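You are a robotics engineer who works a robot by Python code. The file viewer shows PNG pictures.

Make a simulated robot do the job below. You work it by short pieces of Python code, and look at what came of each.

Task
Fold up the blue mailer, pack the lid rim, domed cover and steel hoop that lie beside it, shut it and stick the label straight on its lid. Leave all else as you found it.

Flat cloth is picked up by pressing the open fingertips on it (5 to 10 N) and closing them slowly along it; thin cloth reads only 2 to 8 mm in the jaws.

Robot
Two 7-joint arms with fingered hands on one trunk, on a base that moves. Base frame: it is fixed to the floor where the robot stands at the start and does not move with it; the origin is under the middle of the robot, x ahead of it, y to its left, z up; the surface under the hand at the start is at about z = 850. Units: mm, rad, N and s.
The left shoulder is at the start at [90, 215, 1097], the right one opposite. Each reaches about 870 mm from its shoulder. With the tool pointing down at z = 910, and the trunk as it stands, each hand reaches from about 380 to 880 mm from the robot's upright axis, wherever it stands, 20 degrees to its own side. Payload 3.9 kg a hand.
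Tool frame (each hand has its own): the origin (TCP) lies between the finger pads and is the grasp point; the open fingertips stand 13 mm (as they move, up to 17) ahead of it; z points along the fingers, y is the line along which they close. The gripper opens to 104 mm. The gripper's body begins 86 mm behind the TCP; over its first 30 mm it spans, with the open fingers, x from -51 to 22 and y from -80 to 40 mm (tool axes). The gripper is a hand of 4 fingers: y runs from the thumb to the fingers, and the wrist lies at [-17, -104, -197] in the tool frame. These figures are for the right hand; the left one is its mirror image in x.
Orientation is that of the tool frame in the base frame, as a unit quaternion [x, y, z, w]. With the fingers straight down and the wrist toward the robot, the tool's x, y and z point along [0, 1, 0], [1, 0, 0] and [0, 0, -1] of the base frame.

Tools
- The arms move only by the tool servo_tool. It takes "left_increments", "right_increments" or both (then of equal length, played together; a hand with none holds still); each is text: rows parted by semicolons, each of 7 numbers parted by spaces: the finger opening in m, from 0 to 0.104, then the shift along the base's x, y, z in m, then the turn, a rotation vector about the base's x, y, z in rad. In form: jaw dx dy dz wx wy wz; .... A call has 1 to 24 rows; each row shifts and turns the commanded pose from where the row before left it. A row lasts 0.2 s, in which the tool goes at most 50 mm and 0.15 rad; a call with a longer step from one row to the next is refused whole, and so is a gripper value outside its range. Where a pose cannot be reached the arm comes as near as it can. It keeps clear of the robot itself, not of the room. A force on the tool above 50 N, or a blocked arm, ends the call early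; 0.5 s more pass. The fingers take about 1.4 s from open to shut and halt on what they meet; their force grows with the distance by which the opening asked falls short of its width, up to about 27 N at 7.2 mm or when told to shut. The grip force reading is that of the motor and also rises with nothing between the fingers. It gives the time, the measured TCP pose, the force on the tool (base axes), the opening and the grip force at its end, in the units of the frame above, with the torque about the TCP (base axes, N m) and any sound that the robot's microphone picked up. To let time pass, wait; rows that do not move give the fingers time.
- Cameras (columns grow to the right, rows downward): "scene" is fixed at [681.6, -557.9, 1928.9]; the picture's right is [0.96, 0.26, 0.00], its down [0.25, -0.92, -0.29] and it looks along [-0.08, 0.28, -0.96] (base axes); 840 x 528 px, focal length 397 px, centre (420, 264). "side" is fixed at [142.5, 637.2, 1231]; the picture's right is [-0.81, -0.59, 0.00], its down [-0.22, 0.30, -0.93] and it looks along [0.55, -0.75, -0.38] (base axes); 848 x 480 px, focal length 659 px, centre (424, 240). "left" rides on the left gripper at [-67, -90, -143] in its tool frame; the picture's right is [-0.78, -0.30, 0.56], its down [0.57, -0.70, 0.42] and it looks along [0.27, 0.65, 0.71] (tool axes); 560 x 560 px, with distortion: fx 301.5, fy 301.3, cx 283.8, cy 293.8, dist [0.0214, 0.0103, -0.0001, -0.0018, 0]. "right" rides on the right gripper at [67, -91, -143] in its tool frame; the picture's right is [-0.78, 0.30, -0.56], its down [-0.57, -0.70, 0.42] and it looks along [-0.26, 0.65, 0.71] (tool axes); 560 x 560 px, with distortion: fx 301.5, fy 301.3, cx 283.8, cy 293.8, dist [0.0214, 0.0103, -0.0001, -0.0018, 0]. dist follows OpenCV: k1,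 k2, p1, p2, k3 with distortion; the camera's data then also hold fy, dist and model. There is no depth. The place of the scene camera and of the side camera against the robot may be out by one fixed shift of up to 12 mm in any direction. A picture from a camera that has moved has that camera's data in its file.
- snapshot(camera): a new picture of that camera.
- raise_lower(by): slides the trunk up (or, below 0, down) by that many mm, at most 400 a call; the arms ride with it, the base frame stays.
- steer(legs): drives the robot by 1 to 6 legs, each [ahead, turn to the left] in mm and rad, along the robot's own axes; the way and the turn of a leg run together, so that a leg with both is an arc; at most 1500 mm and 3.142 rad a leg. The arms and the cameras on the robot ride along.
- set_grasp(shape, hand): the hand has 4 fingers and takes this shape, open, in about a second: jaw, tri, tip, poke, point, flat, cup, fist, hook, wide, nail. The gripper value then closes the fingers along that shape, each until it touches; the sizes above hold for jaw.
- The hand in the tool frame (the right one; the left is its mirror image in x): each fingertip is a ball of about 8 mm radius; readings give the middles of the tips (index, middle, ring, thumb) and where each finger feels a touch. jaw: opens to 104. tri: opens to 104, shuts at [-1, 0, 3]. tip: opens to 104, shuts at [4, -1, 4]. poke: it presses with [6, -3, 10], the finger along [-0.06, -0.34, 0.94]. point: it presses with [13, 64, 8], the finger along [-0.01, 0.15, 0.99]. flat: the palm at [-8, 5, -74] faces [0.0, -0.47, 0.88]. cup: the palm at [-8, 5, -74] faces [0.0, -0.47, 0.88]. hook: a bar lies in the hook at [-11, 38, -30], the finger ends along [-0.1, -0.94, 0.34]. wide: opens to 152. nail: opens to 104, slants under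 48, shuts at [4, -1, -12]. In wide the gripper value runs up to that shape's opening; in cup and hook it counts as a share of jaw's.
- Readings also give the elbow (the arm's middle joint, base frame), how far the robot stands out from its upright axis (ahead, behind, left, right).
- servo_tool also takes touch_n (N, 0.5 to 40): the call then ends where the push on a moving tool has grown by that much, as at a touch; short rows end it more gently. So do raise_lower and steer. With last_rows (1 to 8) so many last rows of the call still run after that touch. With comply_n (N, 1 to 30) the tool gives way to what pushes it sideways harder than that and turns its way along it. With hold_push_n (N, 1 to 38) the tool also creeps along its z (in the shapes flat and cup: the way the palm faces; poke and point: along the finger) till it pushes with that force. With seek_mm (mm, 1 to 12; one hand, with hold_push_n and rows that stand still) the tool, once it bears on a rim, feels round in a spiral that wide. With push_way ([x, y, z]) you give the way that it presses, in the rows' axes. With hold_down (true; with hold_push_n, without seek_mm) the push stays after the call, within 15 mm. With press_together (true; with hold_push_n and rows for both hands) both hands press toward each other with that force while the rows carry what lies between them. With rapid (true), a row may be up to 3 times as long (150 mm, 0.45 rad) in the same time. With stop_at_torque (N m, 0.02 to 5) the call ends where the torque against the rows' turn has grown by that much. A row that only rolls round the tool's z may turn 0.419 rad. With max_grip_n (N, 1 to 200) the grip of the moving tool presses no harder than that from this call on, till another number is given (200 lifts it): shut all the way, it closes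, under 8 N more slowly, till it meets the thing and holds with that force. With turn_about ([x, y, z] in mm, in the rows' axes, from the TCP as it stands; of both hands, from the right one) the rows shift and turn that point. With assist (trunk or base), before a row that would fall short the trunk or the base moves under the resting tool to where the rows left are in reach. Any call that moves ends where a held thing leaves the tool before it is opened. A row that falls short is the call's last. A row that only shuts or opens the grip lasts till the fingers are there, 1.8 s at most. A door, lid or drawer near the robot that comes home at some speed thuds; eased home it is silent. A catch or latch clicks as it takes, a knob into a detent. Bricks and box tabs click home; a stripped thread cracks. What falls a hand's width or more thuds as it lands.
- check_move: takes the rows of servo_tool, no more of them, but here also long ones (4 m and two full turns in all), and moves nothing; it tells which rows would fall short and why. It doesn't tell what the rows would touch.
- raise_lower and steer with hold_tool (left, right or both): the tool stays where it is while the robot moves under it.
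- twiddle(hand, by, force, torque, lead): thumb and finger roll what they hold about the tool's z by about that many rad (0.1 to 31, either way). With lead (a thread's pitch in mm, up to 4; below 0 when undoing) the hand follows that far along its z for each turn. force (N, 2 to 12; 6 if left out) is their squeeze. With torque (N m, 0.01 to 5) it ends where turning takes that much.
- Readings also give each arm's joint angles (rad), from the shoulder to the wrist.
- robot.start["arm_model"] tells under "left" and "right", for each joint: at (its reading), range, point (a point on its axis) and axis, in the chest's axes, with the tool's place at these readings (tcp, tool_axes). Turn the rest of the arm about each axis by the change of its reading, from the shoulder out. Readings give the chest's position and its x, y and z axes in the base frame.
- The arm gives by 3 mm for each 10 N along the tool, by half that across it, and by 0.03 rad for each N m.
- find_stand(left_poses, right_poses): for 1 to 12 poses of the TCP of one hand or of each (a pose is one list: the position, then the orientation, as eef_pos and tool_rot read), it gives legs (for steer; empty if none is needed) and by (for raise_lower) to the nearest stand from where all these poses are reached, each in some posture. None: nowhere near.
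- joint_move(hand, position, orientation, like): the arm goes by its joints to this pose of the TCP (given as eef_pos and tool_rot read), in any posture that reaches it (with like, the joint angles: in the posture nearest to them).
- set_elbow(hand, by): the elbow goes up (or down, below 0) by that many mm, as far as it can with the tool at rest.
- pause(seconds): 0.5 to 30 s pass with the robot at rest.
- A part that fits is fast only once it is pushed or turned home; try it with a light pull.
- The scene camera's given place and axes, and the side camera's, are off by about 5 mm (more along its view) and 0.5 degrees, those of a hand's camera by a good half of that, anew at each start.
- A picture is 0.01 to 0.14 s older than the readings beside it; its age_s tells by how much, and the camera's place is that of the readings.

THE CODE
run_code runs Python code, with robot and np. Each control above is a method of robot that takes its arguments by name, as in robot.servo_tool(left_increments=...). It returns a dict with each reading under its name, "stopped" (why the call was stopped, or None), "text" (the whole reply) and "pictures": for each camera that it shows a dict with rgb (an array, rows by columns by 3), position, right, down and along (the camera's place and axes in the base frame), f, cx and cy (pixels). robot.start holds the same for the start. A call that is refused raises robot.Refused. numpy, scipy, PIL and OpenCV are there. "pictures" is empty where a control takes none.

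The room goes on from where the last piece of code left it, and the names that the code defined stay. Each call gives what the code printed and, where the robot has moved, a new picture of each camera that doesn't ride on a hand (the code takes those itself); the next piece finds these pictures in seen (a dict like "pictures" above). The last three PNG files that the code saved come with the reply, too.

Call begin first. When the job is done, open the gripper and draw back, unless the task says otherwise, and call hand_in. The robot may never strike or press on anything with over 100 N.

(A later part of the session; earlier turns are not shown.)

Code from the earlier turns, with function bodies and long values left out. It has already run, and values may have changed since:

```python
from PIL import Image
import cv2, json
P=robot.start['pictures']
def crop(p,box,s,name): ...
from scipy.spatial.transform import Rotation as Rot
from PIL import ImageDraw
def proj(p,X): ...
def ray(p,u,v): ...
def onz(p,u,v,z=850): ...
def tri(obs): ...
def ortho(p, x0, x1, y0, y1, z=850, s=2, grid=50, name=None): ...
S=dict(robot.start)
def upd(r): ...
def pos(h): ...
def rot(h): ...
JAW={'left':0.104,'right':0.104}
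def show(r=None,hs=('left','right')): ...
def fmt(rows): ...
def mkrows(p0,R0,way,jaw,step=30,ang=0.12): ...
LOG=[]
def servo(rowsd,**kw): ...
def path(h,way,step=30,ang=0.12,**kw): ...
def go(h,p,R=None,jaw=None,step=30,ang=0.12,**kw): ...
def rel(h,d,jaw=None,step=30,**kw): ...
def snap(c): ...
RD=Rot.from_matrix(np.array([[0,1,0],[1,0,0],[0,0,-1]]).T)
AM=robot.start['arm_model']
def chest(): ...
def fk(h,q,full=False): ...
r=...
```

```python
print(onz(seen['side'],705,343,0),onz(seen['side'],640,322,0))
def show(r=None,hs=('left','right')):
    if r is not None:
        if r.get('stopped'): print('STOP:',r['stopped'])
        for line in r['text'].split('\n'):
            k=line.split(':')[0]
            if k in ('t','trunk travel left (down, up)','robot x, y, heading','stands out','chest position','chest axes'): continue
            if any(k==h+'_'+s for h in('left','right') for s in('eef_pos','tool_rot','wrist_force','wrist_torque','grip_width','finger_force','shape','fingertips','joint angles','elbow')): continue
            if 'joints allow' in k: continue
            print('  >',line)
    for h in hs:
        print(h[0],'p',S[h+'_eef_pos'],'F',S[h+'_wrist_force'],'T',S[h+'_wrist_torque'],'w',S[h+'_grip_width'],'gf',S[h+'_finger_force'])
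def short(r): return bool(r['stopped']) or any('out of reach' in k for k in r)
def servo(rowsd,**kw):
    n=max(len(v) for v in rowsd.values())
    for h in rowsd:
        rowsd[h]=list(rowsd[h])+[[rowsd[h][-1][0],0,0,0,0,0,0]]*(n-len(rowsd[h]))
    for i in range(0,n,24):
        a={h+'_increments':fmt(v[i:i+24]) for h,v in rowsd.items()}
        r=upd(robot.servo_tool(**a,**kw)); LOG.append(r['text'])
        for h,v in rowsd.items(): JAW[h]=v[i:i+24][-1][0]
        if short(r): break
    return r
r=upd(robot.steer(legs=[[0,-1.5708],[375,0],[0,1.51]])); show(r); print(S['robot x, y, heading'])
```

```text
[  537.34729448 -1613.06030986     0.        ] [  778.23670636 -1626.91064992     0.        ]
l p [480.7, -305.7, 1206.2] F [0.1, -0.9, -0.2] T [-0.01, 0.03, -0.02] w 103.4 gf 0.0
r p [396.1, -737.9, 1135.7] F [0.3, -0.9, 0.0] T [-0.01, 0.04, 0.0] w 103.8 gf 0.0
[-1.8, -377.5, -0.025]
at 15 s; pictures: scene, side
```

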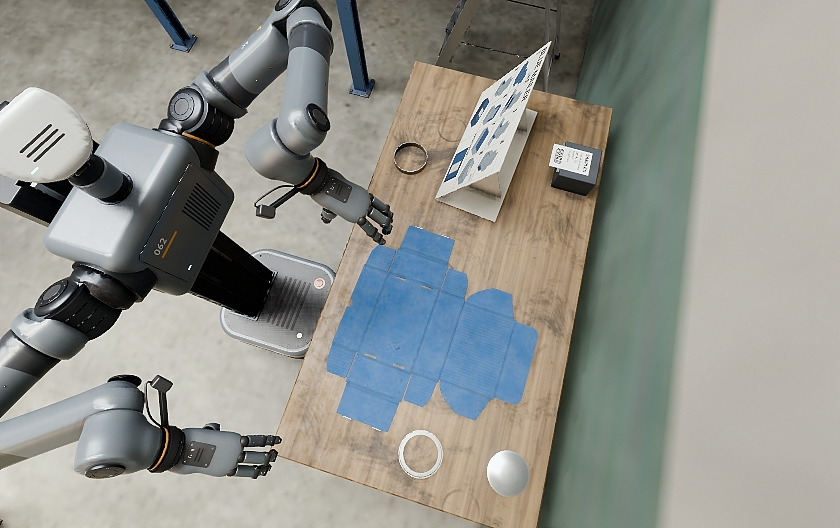

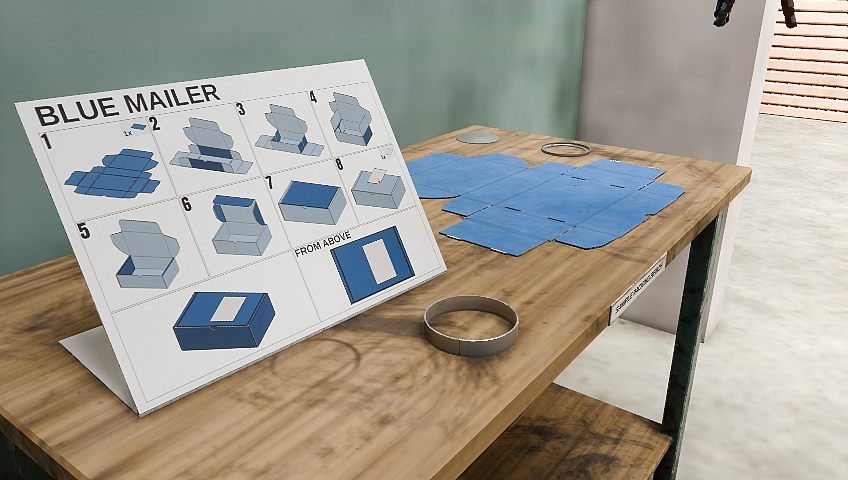

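```python
def Rz(d): return Rot.from_euler('z',d,degrees=True)
def Ry(d): return Rot.from_euler('y',d,degrees=True)
def Rx(d): return Rot.from_euler('x',d,degrees=True)
r=go('left',(470,100,1060),Rz(36)*RD); show(r)
print(S['left_joint angles'])
ims=[]
def handcrop(c='side',h='left',w=330,s=1.5):
    p=snap(c); u,v=proj(p,pos(h)+rot(h).apply([0,0,-60]))[0]
    return Image.fromarray(p['rgb']).crop((int(u-w/2),int(v-w/2),int(u+w/2),int(v+w/2))).resize((int(w*s),int(w*s)),Image.LANCZOS)
def sheet(ims,name,cols=3):
    w=max(i.width for i in ims);h=max(i.height for i in ims)
    out=Image.new('RGB',(w*min(cols,len(ims)),h*((len(ims)+cols-1)//cols)))
    for k,i in enumerate(ims): out.paste(i,((k%cols)*w,(k//cols)*h))
    out.save(name)
for sh in ['jaw','poke','point','flat','hook','nail']:
    r=upd(robot.set_grasp(shape=sh,hand='left')); print(sh,S['left_fingertips'],S['left_grip_width']); show(r,())
    ims.append(handcrop())
sheet(ims,'a.png')
```

```text
l p [469.9, 101.1, 1060.9] F [-0.1, 0.1, 0.3] T [-0.03, -0.01, 0.0] w 103.4 gf 0.1
r p [395.9, -738.3, 1135.7] F [0.6, 0.6, 0.0] T [0.0, 0.04, 0.01] w 103.8 gf 0.1
[1.227, 2.187, -1.342, 1.974, -1.707, 0.962, -2.244]
jaw [[-11.7, 58.4, 2.5], [11.4, 60.1, 4.5], [34.9, 59.8, 0.0], [-0.5, -60.0, 1.0]] 103.4
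poke [[-5.9, -4.3, 1.2], [10.6, -3.0, -41.5], [29.4, -5.6, -50.2], [-17.7, 1.9, -33.9]] 0.0
point [[-12.7, 64.1, -0.6], [11.0, -8.5, -50.4], [29.1, -10.6, -54.9], [-21.3, 32.0, -26.8]] 0.0
flat [[-15.7, 95.5, -23.5], [10.2, 101.9, -15.7], [38.7, 87.7, -15.4], [-43.4, 55.8, -44.3]] 0.0
hook [[-11.1, 35.6, -15.4], [11.3, 39.2, -9.1], [33.2, 35.6, -14.8], [-48.7, 50.5, -42.2]] 40.0
nail [[-11.8, 56.9, 4.0], [10.8, -0.8, -41.4], [29.8, -5.7, -52.0], [-6.5, -56.1, 3.2]] 92.4
at 26 s; pictures: scene, side, a.png
```

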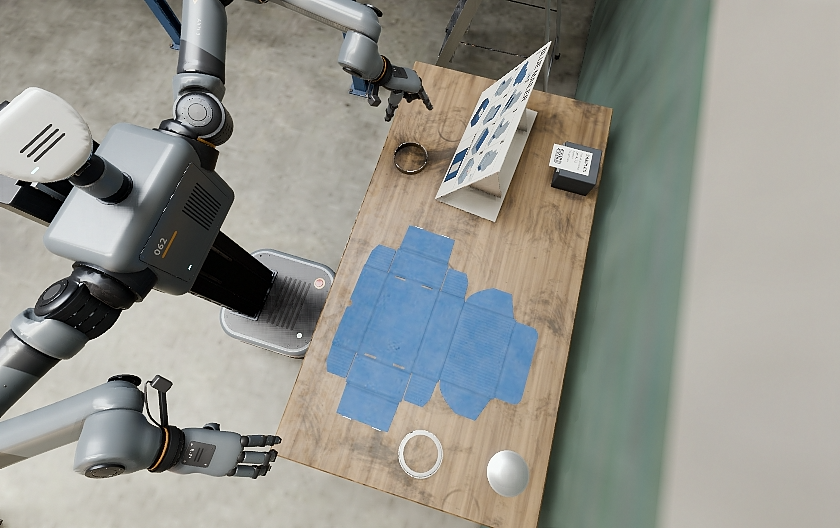

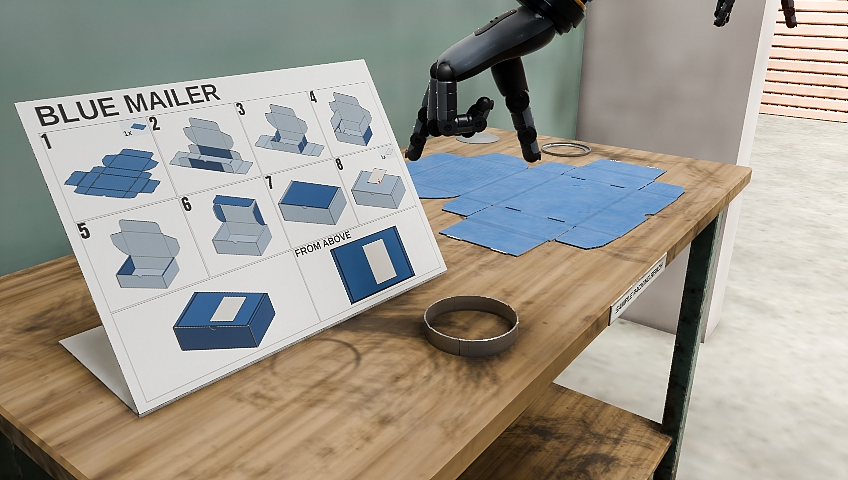

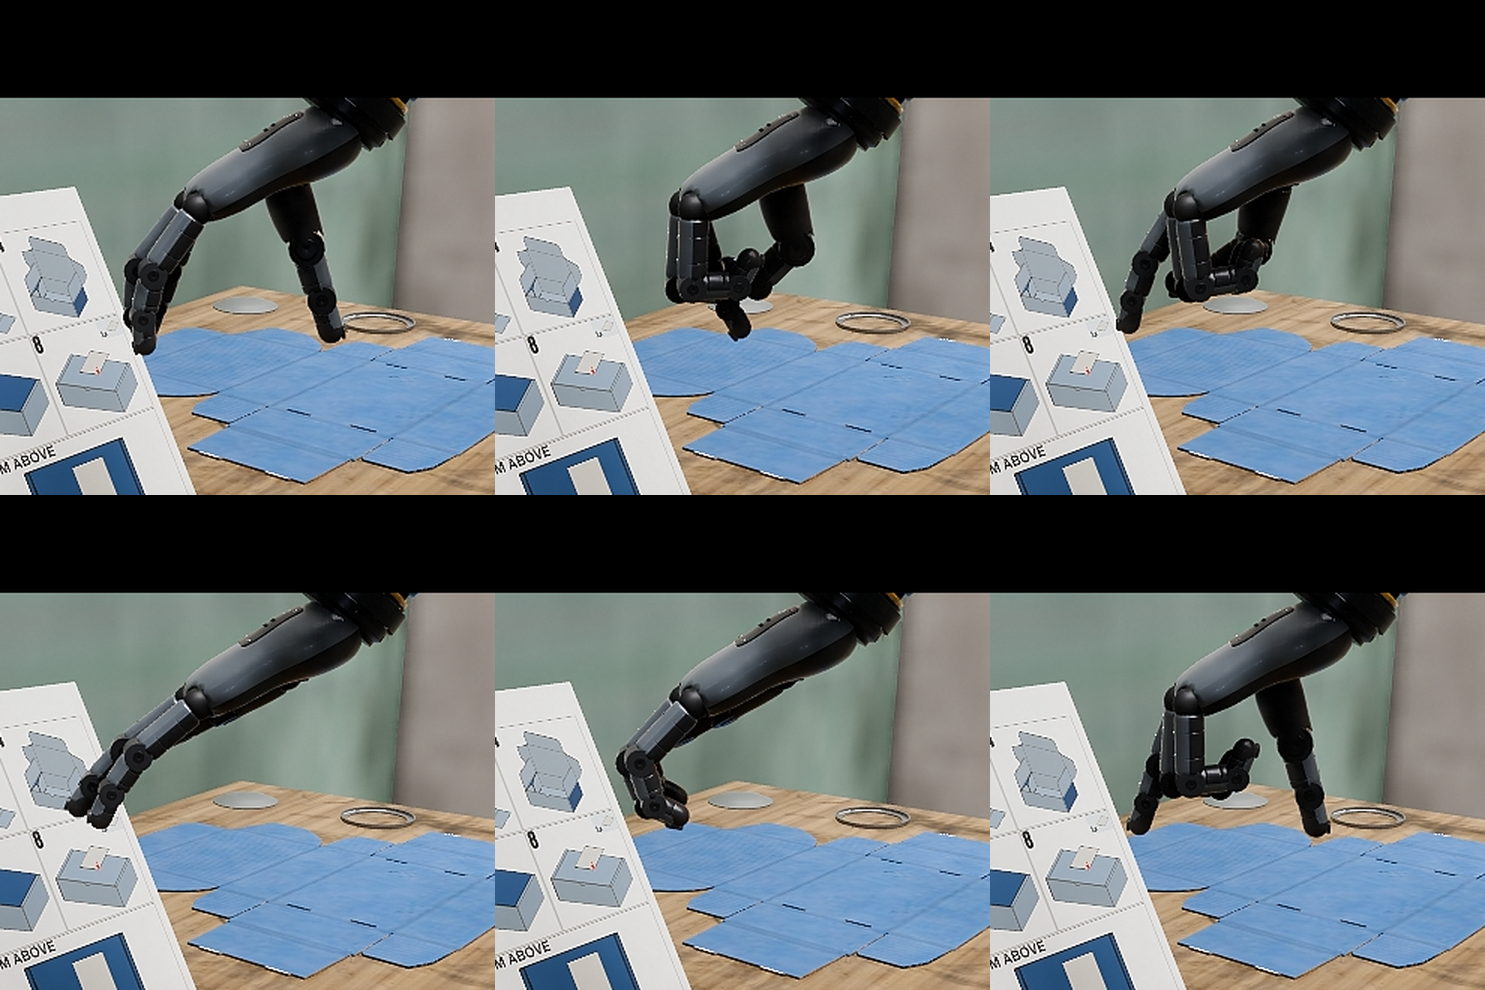

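```python
r=go('left',(350,350,1075),Rz(36)*RD); show(r)
print(S['left_joint angles'])
ims=[]
def setjaw(h,j,**kw):
    return servo({h:[[j,0,0,0,0,0,0]]},**kw)
TIPS={}
for j in [0.104,0.06,0.045,0.03,0.015,0.0]:
    r=setjaw('left',j); print(j,S['left_fingertips'],S['left_grip_width']); TIPS['nail',j]=S['left_fingertips']
    p=snap('side'); u,v=proj(p,pos('left')+rot('left').apply([0,0,-35]))[0]
    ims.append(Image.fromarray(p['rgb']).crop((int(u-135),int(v-115),int(u+135),int(v+115))).resize((540,460),Image.LANCZOS))
sheet(ims,'a.png')
```

```text
> left hand out of reach, approached as far as the arm can: row 8 (row 8: joint 7 at its end (1 is at the shoulder); short by 11.0 mm and 0.0 rad)
l p [380.8, 289.1, 1075.8] F [0.2, -0.4, -0.1] T [0.0, 0.02, 0.01] w 98.7 gf 0.1
r p [396.1, -738.4, 1136.0] F [-0.9, -1.0, 0.3] T [-0.01, 0.0, -0.01] w 103.8 gf 0.1
[1.808, 2.438, -1.909, 1.576, -1.517, 0.951, -3.012]
0.104 [[-11.7, 56.2, 4.1], [10.5, -4.0, -46.3], [30.5, -7.5, -53.9], [-0.3, -59.7, 0.5]] 98.7
0.06 [[-9.4, 35.1, -3.7], [11.8, -3.5, -46.3], [30.5, -7.5, -53.9], [0.2, -38.1, -5.3]] 60.1
0.045 [[-10.7, 29.2, -11.1], [11.8, -3.5, -46.3], [30.5, -7.5, -53.9], [-1.1, -30.9, -13.1]] 44.4
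0.03 [[-8.5, 20.7, -12.0], [11.8, -3.5, -46.3], [30.5, -7.5, -53.9], [-1.7, -23.6, -12.7]] 29.4
0.015 [[-8.3, 11.8, -13.7], [11.4, -3.1, -47.9], [30.0, -7.2, -55.1], [-0.7, -15.6, -14.1]] 14.8
0.0 [[-7.2, 2.2, -12.3], [11.4, -3.1, -47.9], [30.0, -7.2, -55.1], [0.1, -6.6, -14.0]] 0.0
at 37 s; pictures: scene, side, a.png
```

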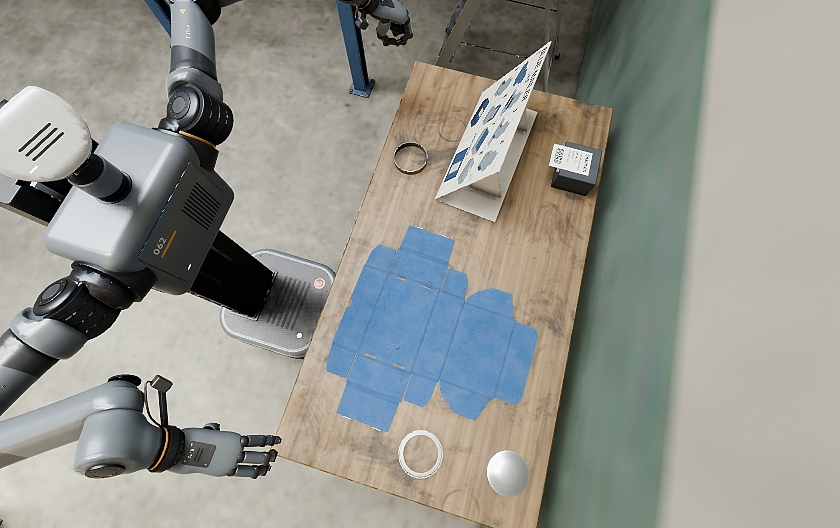

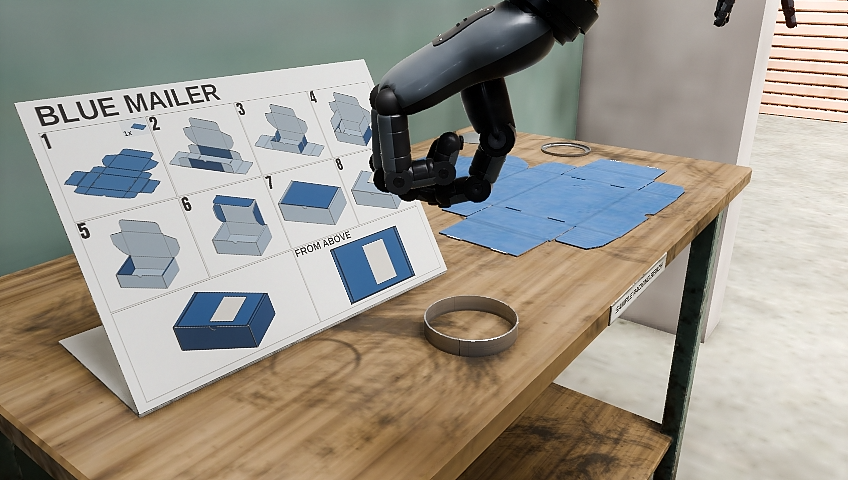

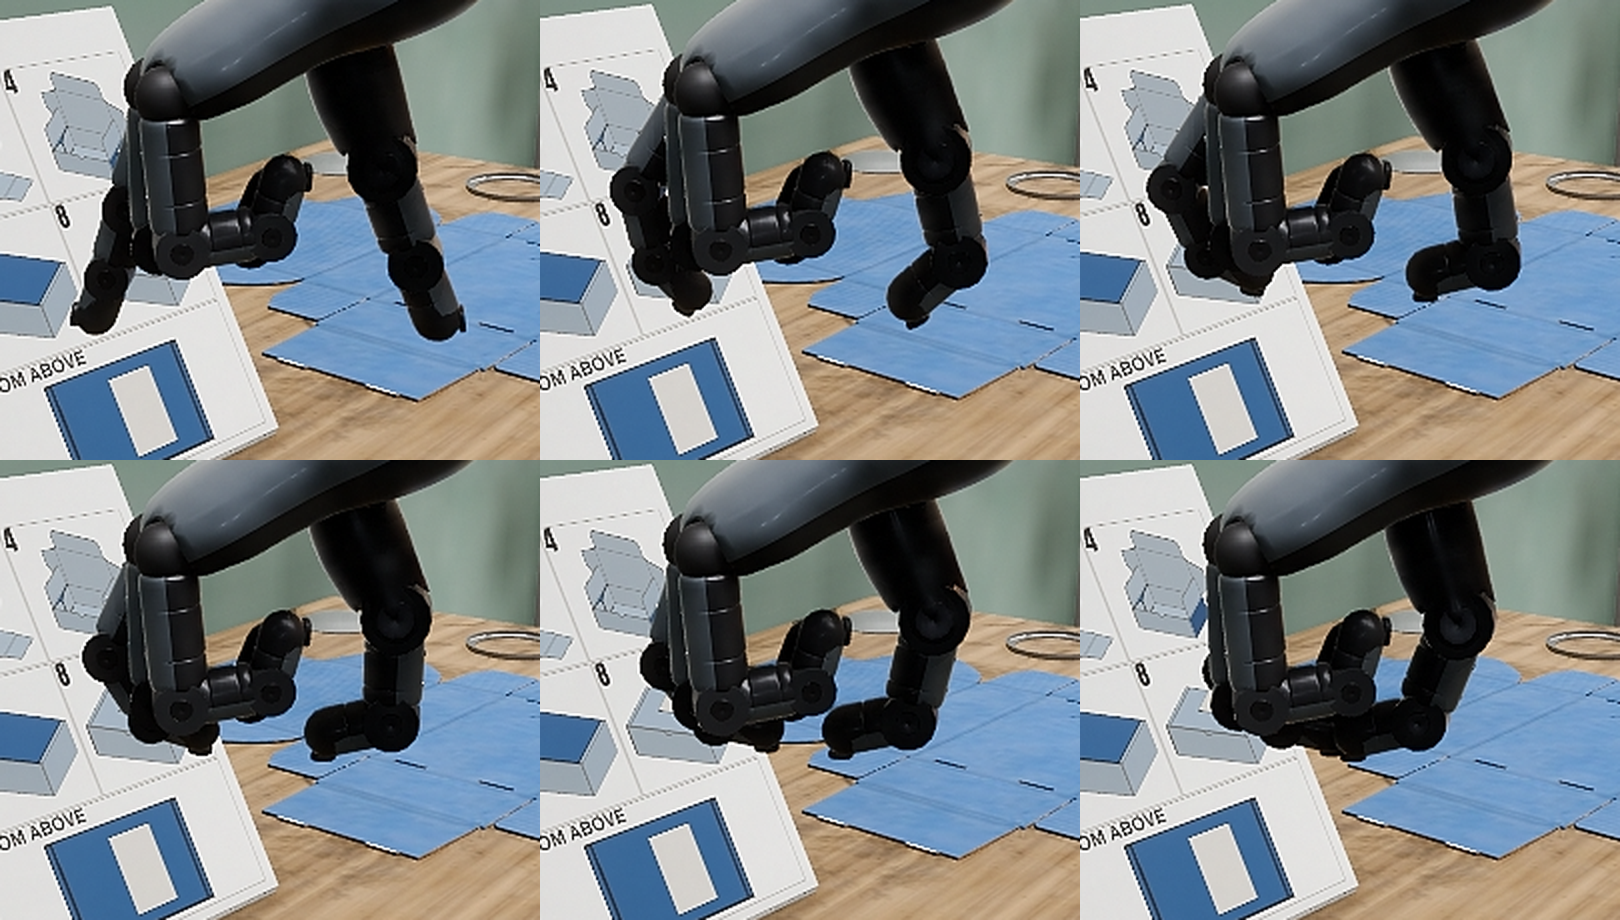

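```python
def shape(h,s):
    r=upd(robot.set_grasp(shape=s,hand=h)); JAW[h]={'wide':0.152}.get(s,0.104); return r
def tips(h): return pos(h)+rot(h).apply(np.array(S[h+'_fingertips']))
def ik(h,p,R,q0,it=100,pref=None,cp=None):
    c,A=chest() if cp is None else cp
    pt=A.T@(np.array(p,float)-c); Rt=A.T@R.as_matrix()
    rg=np.array(AM[h]['range']); q=np.clip(np.array(q0,float),rg[:,0],rg[:,1]); mid=rg.mean(1); half=(rg[:,1]-rg[:,0])/2
    for k in range(it):
        P_,Rm,pts,axs=fk(h,q,True)
        e=np.r_[(pt-P_)/300,Rot.from_matrix(Rt@Rm.T).as_rotvec()]
        J=np.vstack([np.cross(axs,P_-pts).T/300,axs.T])
        Ji=J.T@np.linalg.inv(J@J.T+1e-3*np.eye(6))
        g=-((q-mid)/half)**5*0.3 if k<it-15 else np.zeros(7)
        dq=Ji@e+(np.eye(7)-np.linalg.pinv(J)@J)@g
        m=np.abs(dq).max()
        if m>0.3: dq*=0.3/m
        q=np.clip(q+dq,rg[:,0],rg[:,1])
        if m<1e-4: break
    P_,Rm,pts,axs=fk(h,q,True)
    err=np.linalg.norm(pt-P_)+300*np.linalg.norm(Rot.from_matrix(Rt@Rm.T).as_rotvec())
    return q,err,np.minimum(q-rg[:,0],rg[:,1]-q).min(),c+A@pts[3]
r=shape('left','poke')
r=go('left',(520,-60,1100),RD); show(r,('left',))
r=upd(robot.raise_lower(by=-60))
r=go('left',(470,-140,885),RD); show(r,('left',))
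r=rel('left',(0,0,-30),step=2,touch_n=2); show(r,('left',)); print(tips('left')[0],S['left_joint angles'])
r=rel('left',(0,0,20)); r=go('left',(570,-200,885),RD)
r=rel('left',(0,0,-30),step=2,touch_n=2); show(r,('left',)); print(tips('left')[0])
r=rel('left',(0,0,20)); r=go('left',(600,-100,885),RD)
r=rel('left',(0,0,-30),step=2,touch_n=2); show(r,('left',)); print(tips('left')[0])
r=rel('left',(0,0,30))
print(S['chest position'])
```

```text
l p [520.6, -60.6, 1099.5] F [-0.2, -0.1, 1.1] T [0.02, -0.02, 0.0] w 0.0 gf 0.0
l p [467.9, -139.7, 884.2] F [0.0, 0.2, 0.2] T [0.01, 0.0, 0.0] w 0.0 gf 0.1
STOP: stopped in row 15 (left hand): the force on the tool changed by as much as was asked; the commanded pose now lies on the row's line, as far along as the tool got
  > stopped in row 15 (left hand): the force on the tool changed by as much as was asked; the commanded pose now lies on the row's line, as far along as the tool got
l p [470.9, -138.0, 856.3] F [0.6, -0.1, 0.2] T [0.0, -0.02, 0.03] w 0.0 gf 0.1
[ 458.00632385 -144.08735231  858.57095952] [1.639, 1.667, -1.941, 2.236, -2.238, 0.759, -1.869]
STOP: stopped in row 15 (left hand): the force on the tool changed by as much as was asked; the commanded pose now lies on the row's line, as far along as the tool got
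  > stopped in row 15 (left hand): the force on the tool changed by as much as was asked; the commanded pose now lies on the row's line, as far along as the tool got
l p [571.2, -202.3, 859.4] F [1.0, 0.3, 0.2] T [-0.02, -0.01, 0.01] w 0.0 gf 0.1
[ 558.02000968 -208.03347471  862.1267422 ]
STOP: stopped in row 15 (left hand): the force on the tool changed by as much as was asked; the commanded pose now lies on the row's line, as far along as the tool got
  > left_touch: [[-10.3, -11.6, 5.6], -, -, -]
  > stopped in row 15 (left hand): the force on the tool changed by as much as was asked; the commanded pose now lies on the row's line, as far along as the tool got
l p [601.4, -100.6, 856.3] F [-1.1, 0.0, 2.7] T [-0.02, 0.04, -0.01] w 0.0 gf 0.1
[ 589.52099438 -106.83022094  858.72560766]
[1.0, -375.7, 1145.3]
at 61 s; pictures: scene, side
```

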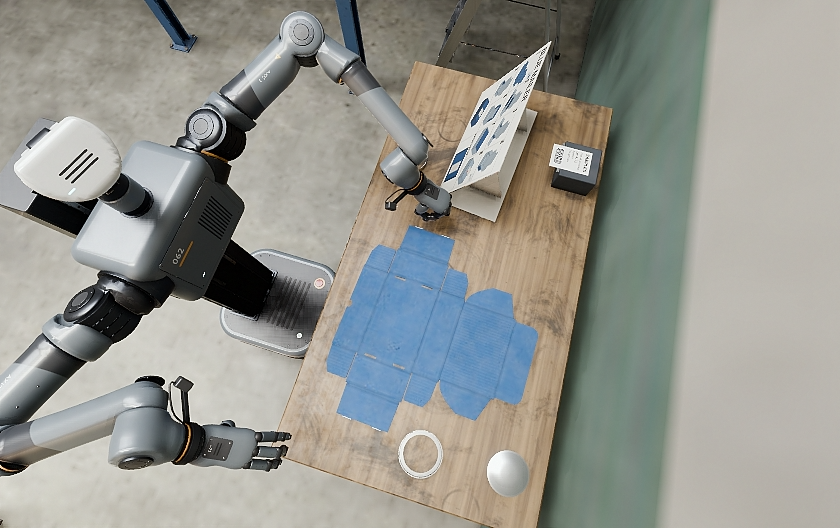

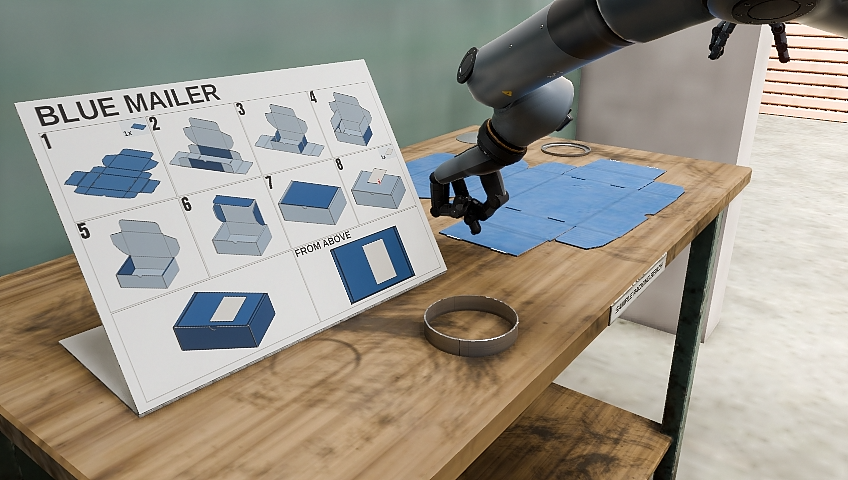

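```python
def ori(yaw,pitch=0,roll=0):
    # yaw: heading of the fingers (tool y); pitch>0: wrist lowered, fingers point forward; roll about heading
    return Rz(yaw)*Rx(roll)*Ry(-pitch)*RD
QS={'right':[[-0.49,1.08,0.99,2.0,1.4,-1.3,0.24],[0.5,1.2,1.2,1.8,1.7,-1.0,1.2],[1.6,1.6,1.9,2.0,2.2,-0.8,1.8],[0.3,0.6,0.8,1.7,0,0.8,0],[0.5,1.2,1.2,1.8,-1.4,1.0,-1.9]]}
QS['left']=[[q[0],q[1],-q[2],q[3],-q[4],-q[5],-q[6]] for q in QS['right']]
def best(h,p,R,cp=None,qs=None):
    b=None
    for q0 in (qs or QS[h]):
        q,e,m,el=ik(h,p,R,q0,60,cp=cp)
        sc=(m if e<3 else -e/100)
        if b is None or sc>b[0]: b=(sc,q,el)
        if sc>0.45: break
    return b
c,A=chest()
import time;t0=time.time()
for cz in (1145,1300):
  for p in [(450,-440,900),(585,-530,900),(750,-530,900)]:
    print('chest',cz,'p',p)
    for pitch in (-30,0,30,60):
        print('  pitch %3d'%pitch,' '.join('%d:%.1f'%(y,best('right',p,ori(y,pitch),(np.array([c[0],c[1],cz]),A))[0]) for y in (-90,-45,0,45,90,135,180)))
print(time.time()-t0)
```

```text
chest 1145 p (450, -440, 900)
  pitch -30 -90:0.6 -45:0.6 0:0.7 45:0.4 90:0.4 135:0.4 180:0.6
  pitch   0 -90:0.0 -45:0.5 0:0.3 45:0.3 90:0.3 135:0.5 180:-3.0
  pitch  30 -90:-0.6 -45:0.4 0:0.2 45:0.2 90:0.7 135:0.4 180:-2.6
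  pitch  60 -90:-1.4 -45:0.3 0:0.1 45:0.4 90:0.6 135:0.1 180:-6.7
chest 1145 p (585, -530, 900)
  pitch -30 -90:0.6 -45:0.6 0:0.6 45:0.6 90:0.6 135:0.6 180:0.6
  pitch   0 -90:0.2 -45:0.6 0:0.7 45:0.5 90:0.7 135:0.4 180:-1.6
  pitch  30 -90:0.1 -45:0.4 0:0.4 45:0.5 90:0.6 135:-1.0 180:-4.8
  pitch  60 -90:-0.1 -45:0.5 0:0.1 45:0.6 90:0.5 135:-2.1 180:-6.2
chest 1145 p (750, -530, 900)
  pitch -30 -90:-0.1 -45:-0.2 0:-0.3 45:-0.4 90:-0.5 135:-0.4 180:-0.4
  pitch   0 -90:-0.3 -45:0.5 0:0.9 45:0.9 90:-0.5 135:-1.3 180:-1.8
  pitch  30 -90:-0.7 -45:0.5 0:1.0 45:1.1 90:-0.7 135:-2.2 180:-3.7
  pitch  60 -90:-1.3 -45:0.5 0:0.0 45:0.6 90:-1.1 135:-3.2 180:-6.7
chest 1300 p (450, -440, 900)
  pitch -30 -90:0.7 -45:0.5 0:0.5 45:0.6 90:0.6 135:0.6 180:0.8
  pitch   0 -90:0.5 -45:0.6 0:0.5 45:0.6 90:0.5 135:0.7 180:-3.5
  pitch  30 -90:0.1 -45:0.3 0:0.6 45:0.5 90:0.7 135:0.4 180:-3.0
  pitch  60 -90:-1.6 -45:0.3 0:0.5 45:0.5 90:0.5 135:-1.1 180:-3.8
chest 1300 p (585, -530, 900)
  pitch -30 -90:0.7 -45:0.6 0:0.7 45:0.8 90:0.7 135:0.7 180:0.7
  pitch   0 -90:0.5 -45:0.7 0:0.7 45:0.8 90:0.8 135:0.4 180:-0.0
  pitch  30 -90:0.2 -45:0.5 0:0.7 45:0.7 90:0.6 135:-0.9 180:-2.3
  pitch  60 -90:-0.6 -45:0.4 0:0.3 45:0.5 90:-0.4 135:-2.2 180:-3.9
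chest 1300 p (750, -530, 900)
  pitch -30 -90:-0.4 -45:-0.5 0:-0.6 45:-0.7 90:-0.8 135:-0.6 180:-1.4
  pitch   0 -90:-0.7 -45:0.5 0:0.8 45:0.5 90:-0.9 135:-1.6 180:-1.9
  pitch  30 -90:-1.3 -45:0.4 0:0.7 45:0.8 90:-1.1 135:-2.6 180:-3.5
  pitch  60 -90:-1.9 -45:-0.4 0:0.6 45:-0.3 90:-1.8 135:-3.8 180:-5.3
36.55520820617676
at 61 s; pictures: none, as the robot has not moved
```

```python
CAL=[]
r=go('left',(520,-130,1050),ori(-20,-10)); show(r,('left',))
shape('left','fist'); shape('right','fist')
r=go('right',(500,-720,1060),ori(10,-10)); show(r,('right',)); print(S['right_joint angles'])
for p,R in [((540,-640,1030),ori(30,-25)),((620,-560,1080),ori(0,-25,0)),((600,-640,1000),ori(75,-10)),((650,-700,1020),ori(-20,-15)),((520,-660,1060),ori(20,0))]:
    r=go('right',p,R); show(r,('right',)); CAL.append(('right',snap('right'),pos('right'),rot('right')))
r=go('right',(480,-760,1050),ori(20,0))
for p,R in [((540,-180,1030),ori(-30,-25)),((600,-280,1080),ori(0,-25,0)),((580,-220,1000),ori(-75,-10)),((620,-400,1050),ori(-45,-15)),((480,-140,1060),ori(-20,0))]:
    r=go('left',p,R); show(r,('left',)); CAL.append(('left',snap('left'),pos('left'),rot('left')))
sheet([Image.fromarray(c[1]['rgb']).resize((330,330)) for c in CAL],'a.png',5)
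print(S['left_joint angles'],S['right_joint angles'])
```

```text
l p [520.4, -128.6, 1050.7] F [0.1, 0.6, 0.1] T [0.03, -0.05, 0.02] w 0.0 gf 0.0
r p [503.1, -720.8, 1059.8] F [0.8, -0.1, -0.3] T [0.0, 0.0, -0.01] w 0.1 gf 0.0
[-0.857, 2.007, 1.03, 2.039, 1.778, -1.079, 0.454]
r p [537.2, -641.2, 1030.3] F [-0.4, 0.5, -0.1] T [0.0, 0.0, -0.01] w 0.1 gf 0.1
  > right hand out of reach, approached as far as the arm can: row 2 (row 2: joint 1, 2 at its end (1 is at the shoulder); short by 9.0 mm and 0.035 rad)
r p [562.1, -613.1, 1045.5] F [0.2, -0.2, 0.2] T [0.0, 0.0, 0.01] w 0.1 gf 0.1
  > right hand out of reach, approached as far as the arm can: row 5 (row 5: joint 1, 2 at its end (1 is at the shoulder); short by 5.0 mm and 0.052 rad)
r p [580.8, -628.0, 1023.6] F [-0.3, -0.1, -0.4] T [0.02, 0.01, 0.02] w 0.1 gf 0.2
  > right hand out of reach, approached as far as the arm can: row 7 (row 7: joint 1, 2 at its end (1 is at the shoulder); short by 11.0 mm and 0.122 rad)
r p [619.9, -671.7, 1020.2] F [0.9, 0.4, -0.7] T [0.01, 0.0, 0.01] w 0.1 gf 0.1
r p [520.0, -660.4, 1060.2] F [0.4, 0.1, 0.4] T [0.01, -0.02, -0.02] w 0.1 gf 0.1
l p [536.2, -182.5, 1028.4] F [0.2, 0.2, -0.8] T [-0.01, 0.02, 0.03] w 0.0 gf 0.0
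l p [602.1, -278.1, 1081.0] F [-0.1, -0.3, 0.4] T [-0.02, -0.02, -0.02] w 0.0 gf 0.1
  > left hand out of reach, approached as far as the arm can: row 5 (row 5: joint 7 at its end (1 is at the shoulder); short by 8.0 mm and 0.087 rad)
l p [593.9, -258.1, 1050.2] F [0.1, 0.3, 0.5] T [-0.02, 0.01, -0.03] w 0.0 gf 0.1
  > left hand out of reach, approached as far as the arm can: row 1 (row 1: joint 7 at its end (1 is at the shoulder); short by 19.0 mm and 0.035 rad)
l p [596.4, -269.9, 1048.4] F [-0.4, 0.6, 0.0] T [0.0, 0.0, -0.02] w 0.0 gf 0.1
l p [477.9, -138.7, 1062.2] F [0.1, 0.4, 0.4] T [0.0, 0.03, -0.02] w 0.0 gf 0.0
[0.949, 1.963, -0.77, 2.115, -1.292, 0.922, -2.922] [-0.7, 1.712, 0.885, 2.135, 1.745, -1.016, 0.141]
at 85 s; pictures: scene, side, a.png
```

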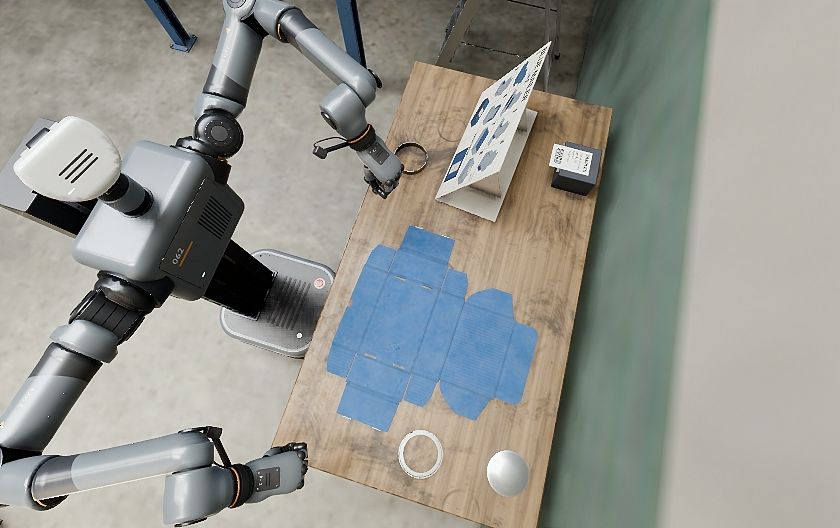

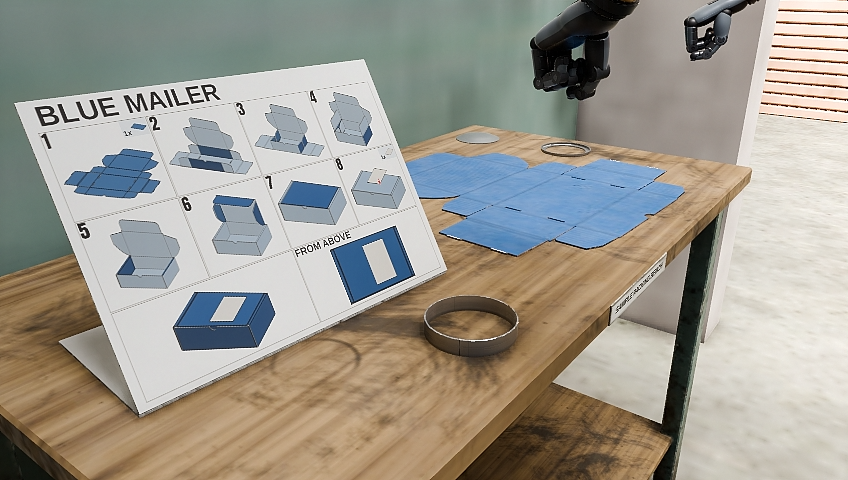

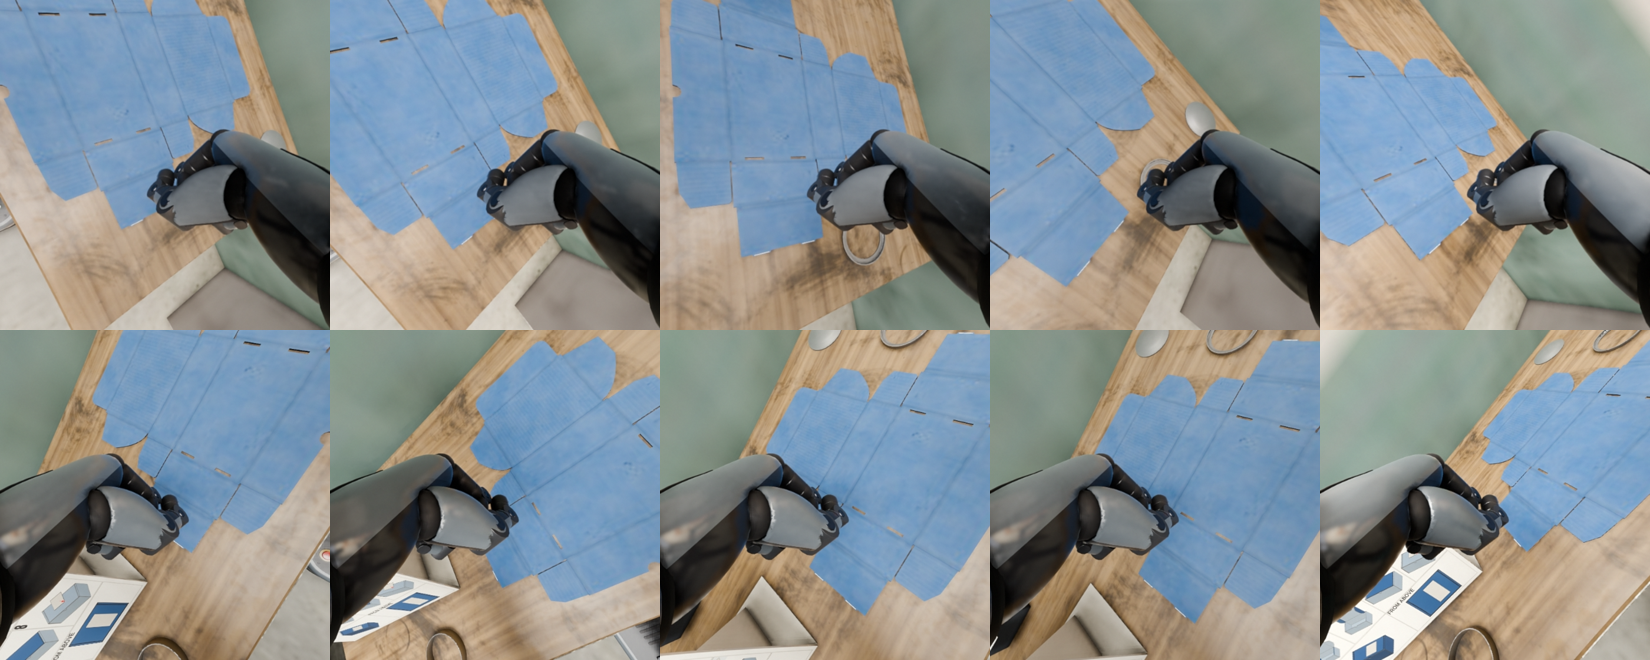

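```python
from scipy.optimize import least_squares
views=[('scene',P['scene']),('side',seen['side'])]+[(c[0],c[1]) for c in CAL]+[('right',P['right']),('left',P['left'])]
X0,X1,Y0,Y1=380,1020,-760,-60
def blue(p):
    a=np.array(ortho(p,X0,X1,Y0,Y1,z=853,s=2,grid=0)).astype(np.float32)
    b=(a[...,2]-a[...,0])/(a.sum(-1)+30); return cv2.GaussianBlur(np.clip(b,-0.06,0.12),(0,0),1.5), a.sum(-1)
B=[blue(p) for n,p in views]
feat=[(862,-255),(878,-322),(948,-337),(935,-532),(868,-538),(838,-601),(724,-535),(700,-605),(645,-604),(631,-686),(492,-677),(491,-595),(434,-586),(438,-398),(461,-212),(518,-214),(531,-131),(671,-141),(673,-224),(726,-231),(740,-305),(630,-298),(550,-292),(613,-525),(532,-519),(512,-283),(667,-296),(495,-523),(649,-535)]
obs=[]
W=36;Sr=50
for fi,(x,y) in enumerate(feat):
    u=int((Y1-y)*2);v=int((X1-x)*2); T=B[0][0][v-W:v+W+1,u-W:u+W+1]
    obs.append((0,fi,proj(views[0][1],[X1-v/2,Y1-u/2,853])[0]))
    for vi in range(1,len(views)):
        I=B[vi][0][v-W-Sr:v+W+Sr+1,u-W-Sr:u+W+Sr+1]
        if I.shape!=(2*(W+Sr)+1,)*2: continue
        m=cv2.matchTemplate(I,T,cv2.TM_CCOEFF_NORMED); _,mx,_,(a,b)=cv2.minMaxLoc(m)
        uu,vv=u+a-Sr,v+b-Sr
        if mx>0.86 and np.percentile(B[vi][1][vv-W:vv+W,uu-W:uu+W],5)>170 and 0<a<2*Sr and 0<b<2*Sr:
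            obs.append((vi,fi,proj(views[vi][1],[X1-vv/2,Y1-uu/2,853])[0]))
print(len(obs),np.bincount([o[0] for o in obs]))
names=['scene','side','left','right']
def corr(p,c):
    M=np.array([p['right'],p['down'],p['along']]).T
    U,_,Vt=np.linalg.svd(M); M=U@Vt
    q=dict(p); q['position']=p['position']+M@c[:3]; M2=M@Rot.from_rotvec(c[3:]/1000).as_matrix()
    q['right'],q['down'],q['along']=M2.T; return q
def res(x):
    C=x[:24].reshape(4,6); F=x[24:].reshape(-1,2)
    cams=[corr(p,C[names.index(n)]) for n,p in views]
    o=[ (proj(cams[vi],[*F[fi],853])[0]-uv)/0.6 for vi,fi,uv in obs]
    pr=np.r_[C[0,:3]/9,C[0,3:]/7,C[1,:3]/9,C[1,3:]/7,C[2,:3]/2.5,C[2,3:]/4,C[3,:3]/2.5,C[3,3:]/4]
    return np.r_[np.concatenate(o),pr]
sol=least_squares(res,np.r_[np.zeros(24),np.array(feat,float).ravel()],loss='soft_l1')
CC=dict(zip(names,sol.x[:24].reshape(4,6))); print({k:v.round(1) for k,v in CC.items()}); print(np.median(np.abs(sol.fun[:-24]))*0.6)
def snap(c): return corr(robot.snapshot(camera=c)['pictures'][c],CC[c])
ims=[np.array(ortho(corr(views[i][1],CC[views[i][0]]),X0,X1,Y0,Y1,z=853,s=2,grid=0)).astype(float) for i in range(len(views)) if i!=1]
med=np.median(np.array(ims),0)
ortho(corr(P['scene'],CC['scene']),X0,X1,Y0,Y1,z=853,s=2,name='a.png')
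print(sol.x[24:].reshape(-1,2).round(1).tolist())
```

```text
208 [29  2 15 13 16 11 19 13 14 16 17 19 16  8]
{'scene': array([  3.7,  -0.5, -12. ,  -1.8,   0.9,  -4.5]), 'side': array([ 14.6,  16.7, -22.6,   9.6, -11.2,  -1.7]), 'left': array([-0.3,  3.9,  2.4,  0.8, -0.3, -1.7]), 'right': array([ 1. , -1. , -0.5, -4.1, -0.8,  2.2])}
0.276510905431806
[[870.0, -254.4], [886.3, -321.9], [957.6, -337.2], [945.7, -533.8], [877.6, -539.9], [847.3, -604.3], [731.9, -536.8], [707.6, -608.9], [651.6, -607.7], [638.4, -691.2], [497.7, -682.0], [496.5, -599.2], [438.8, -589.9], [441.9, -400.4], [464.4, -213.0], [521.8, -214.7], [535.0, -130.9], [676.1, -139.7], [678.1, -223.9], [732.1, -230.8], [746.6, -305.9], [636.3, -298.5], [554.3, -293.0], [619.9, -528.3], [536.9, -522.3], [515.7, -283.4], [672.7, -298.0], [500.2, -526.6], [656.9, -538.3]]
at 85 s; pictures: a.png
```

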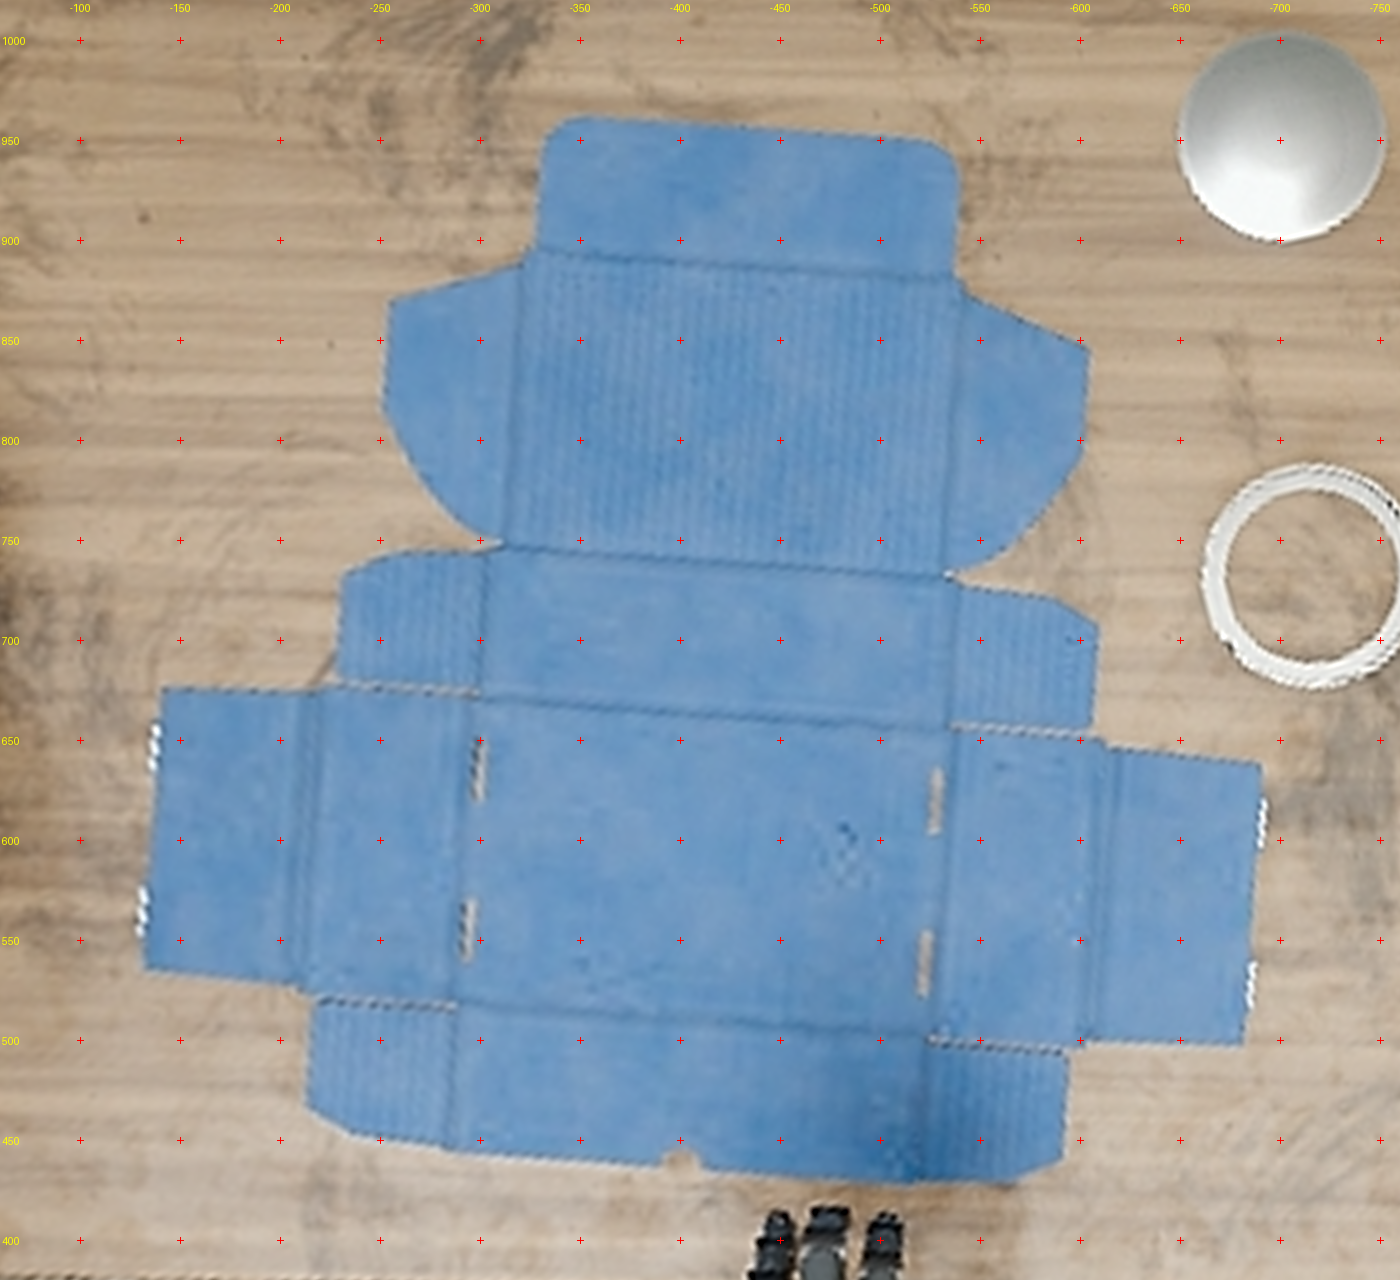

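```python
BOX=dict(c=np.array([586.9,-410.5,850.]),yaw=-4.15)
def W_(b): return BOX['c']+Rz(BOX['yaw']).apply(np.array(b,float))
def B_(w): return Rz(BOX['yaw']).inv().apply(np.array(w,float)-BOX['c'])
def tobox(p):
    q=dict(p); Ri=Rz(BOX['yaw']).inv(); q['position']=B_(p['position'])
    for k in('right','down','along'): q[k]=Ri.apply(p[k])
    return q
cv=[tobox(corr(p,CC[n])) for n,p in views]
A_=[np.array(ortho(c,-170,390,-300,300,z=3,s=2.5,grid=0)).astype(float) for c in cv]
st=np.array([A_[i] for i in range(2,len(cv))]); st[(st.sum(-1)<260)]=np.nan
med=np.nan_to_num(np.nanmedian(st,0))
im=Image.fromarray(np.clip((med-128)*1.6+128,0,255).astype(np.uint8)); d=ImageDraw.Draw(im)
for x in range(-160,390,20):
    d.text((2,(390-x)*2.5-5),str(x),fill=(255,255,0))
    for y in range(-280,300,20): u=(300-y)*2.5;v=(390-x)*2.5; d.ellipse([u-1,v-1,u+1,v+1],fill=(255,0,0))
for y in range(-280,300,20): d.text(((300-y)*2.5-10,2),str(y),fill=(255,255,0))
im.save('a.png')
crop(seen['side'],(400,120,700,270),5,'b.png')
```

```text
at 85 s; pictures: a.png, b.png
```

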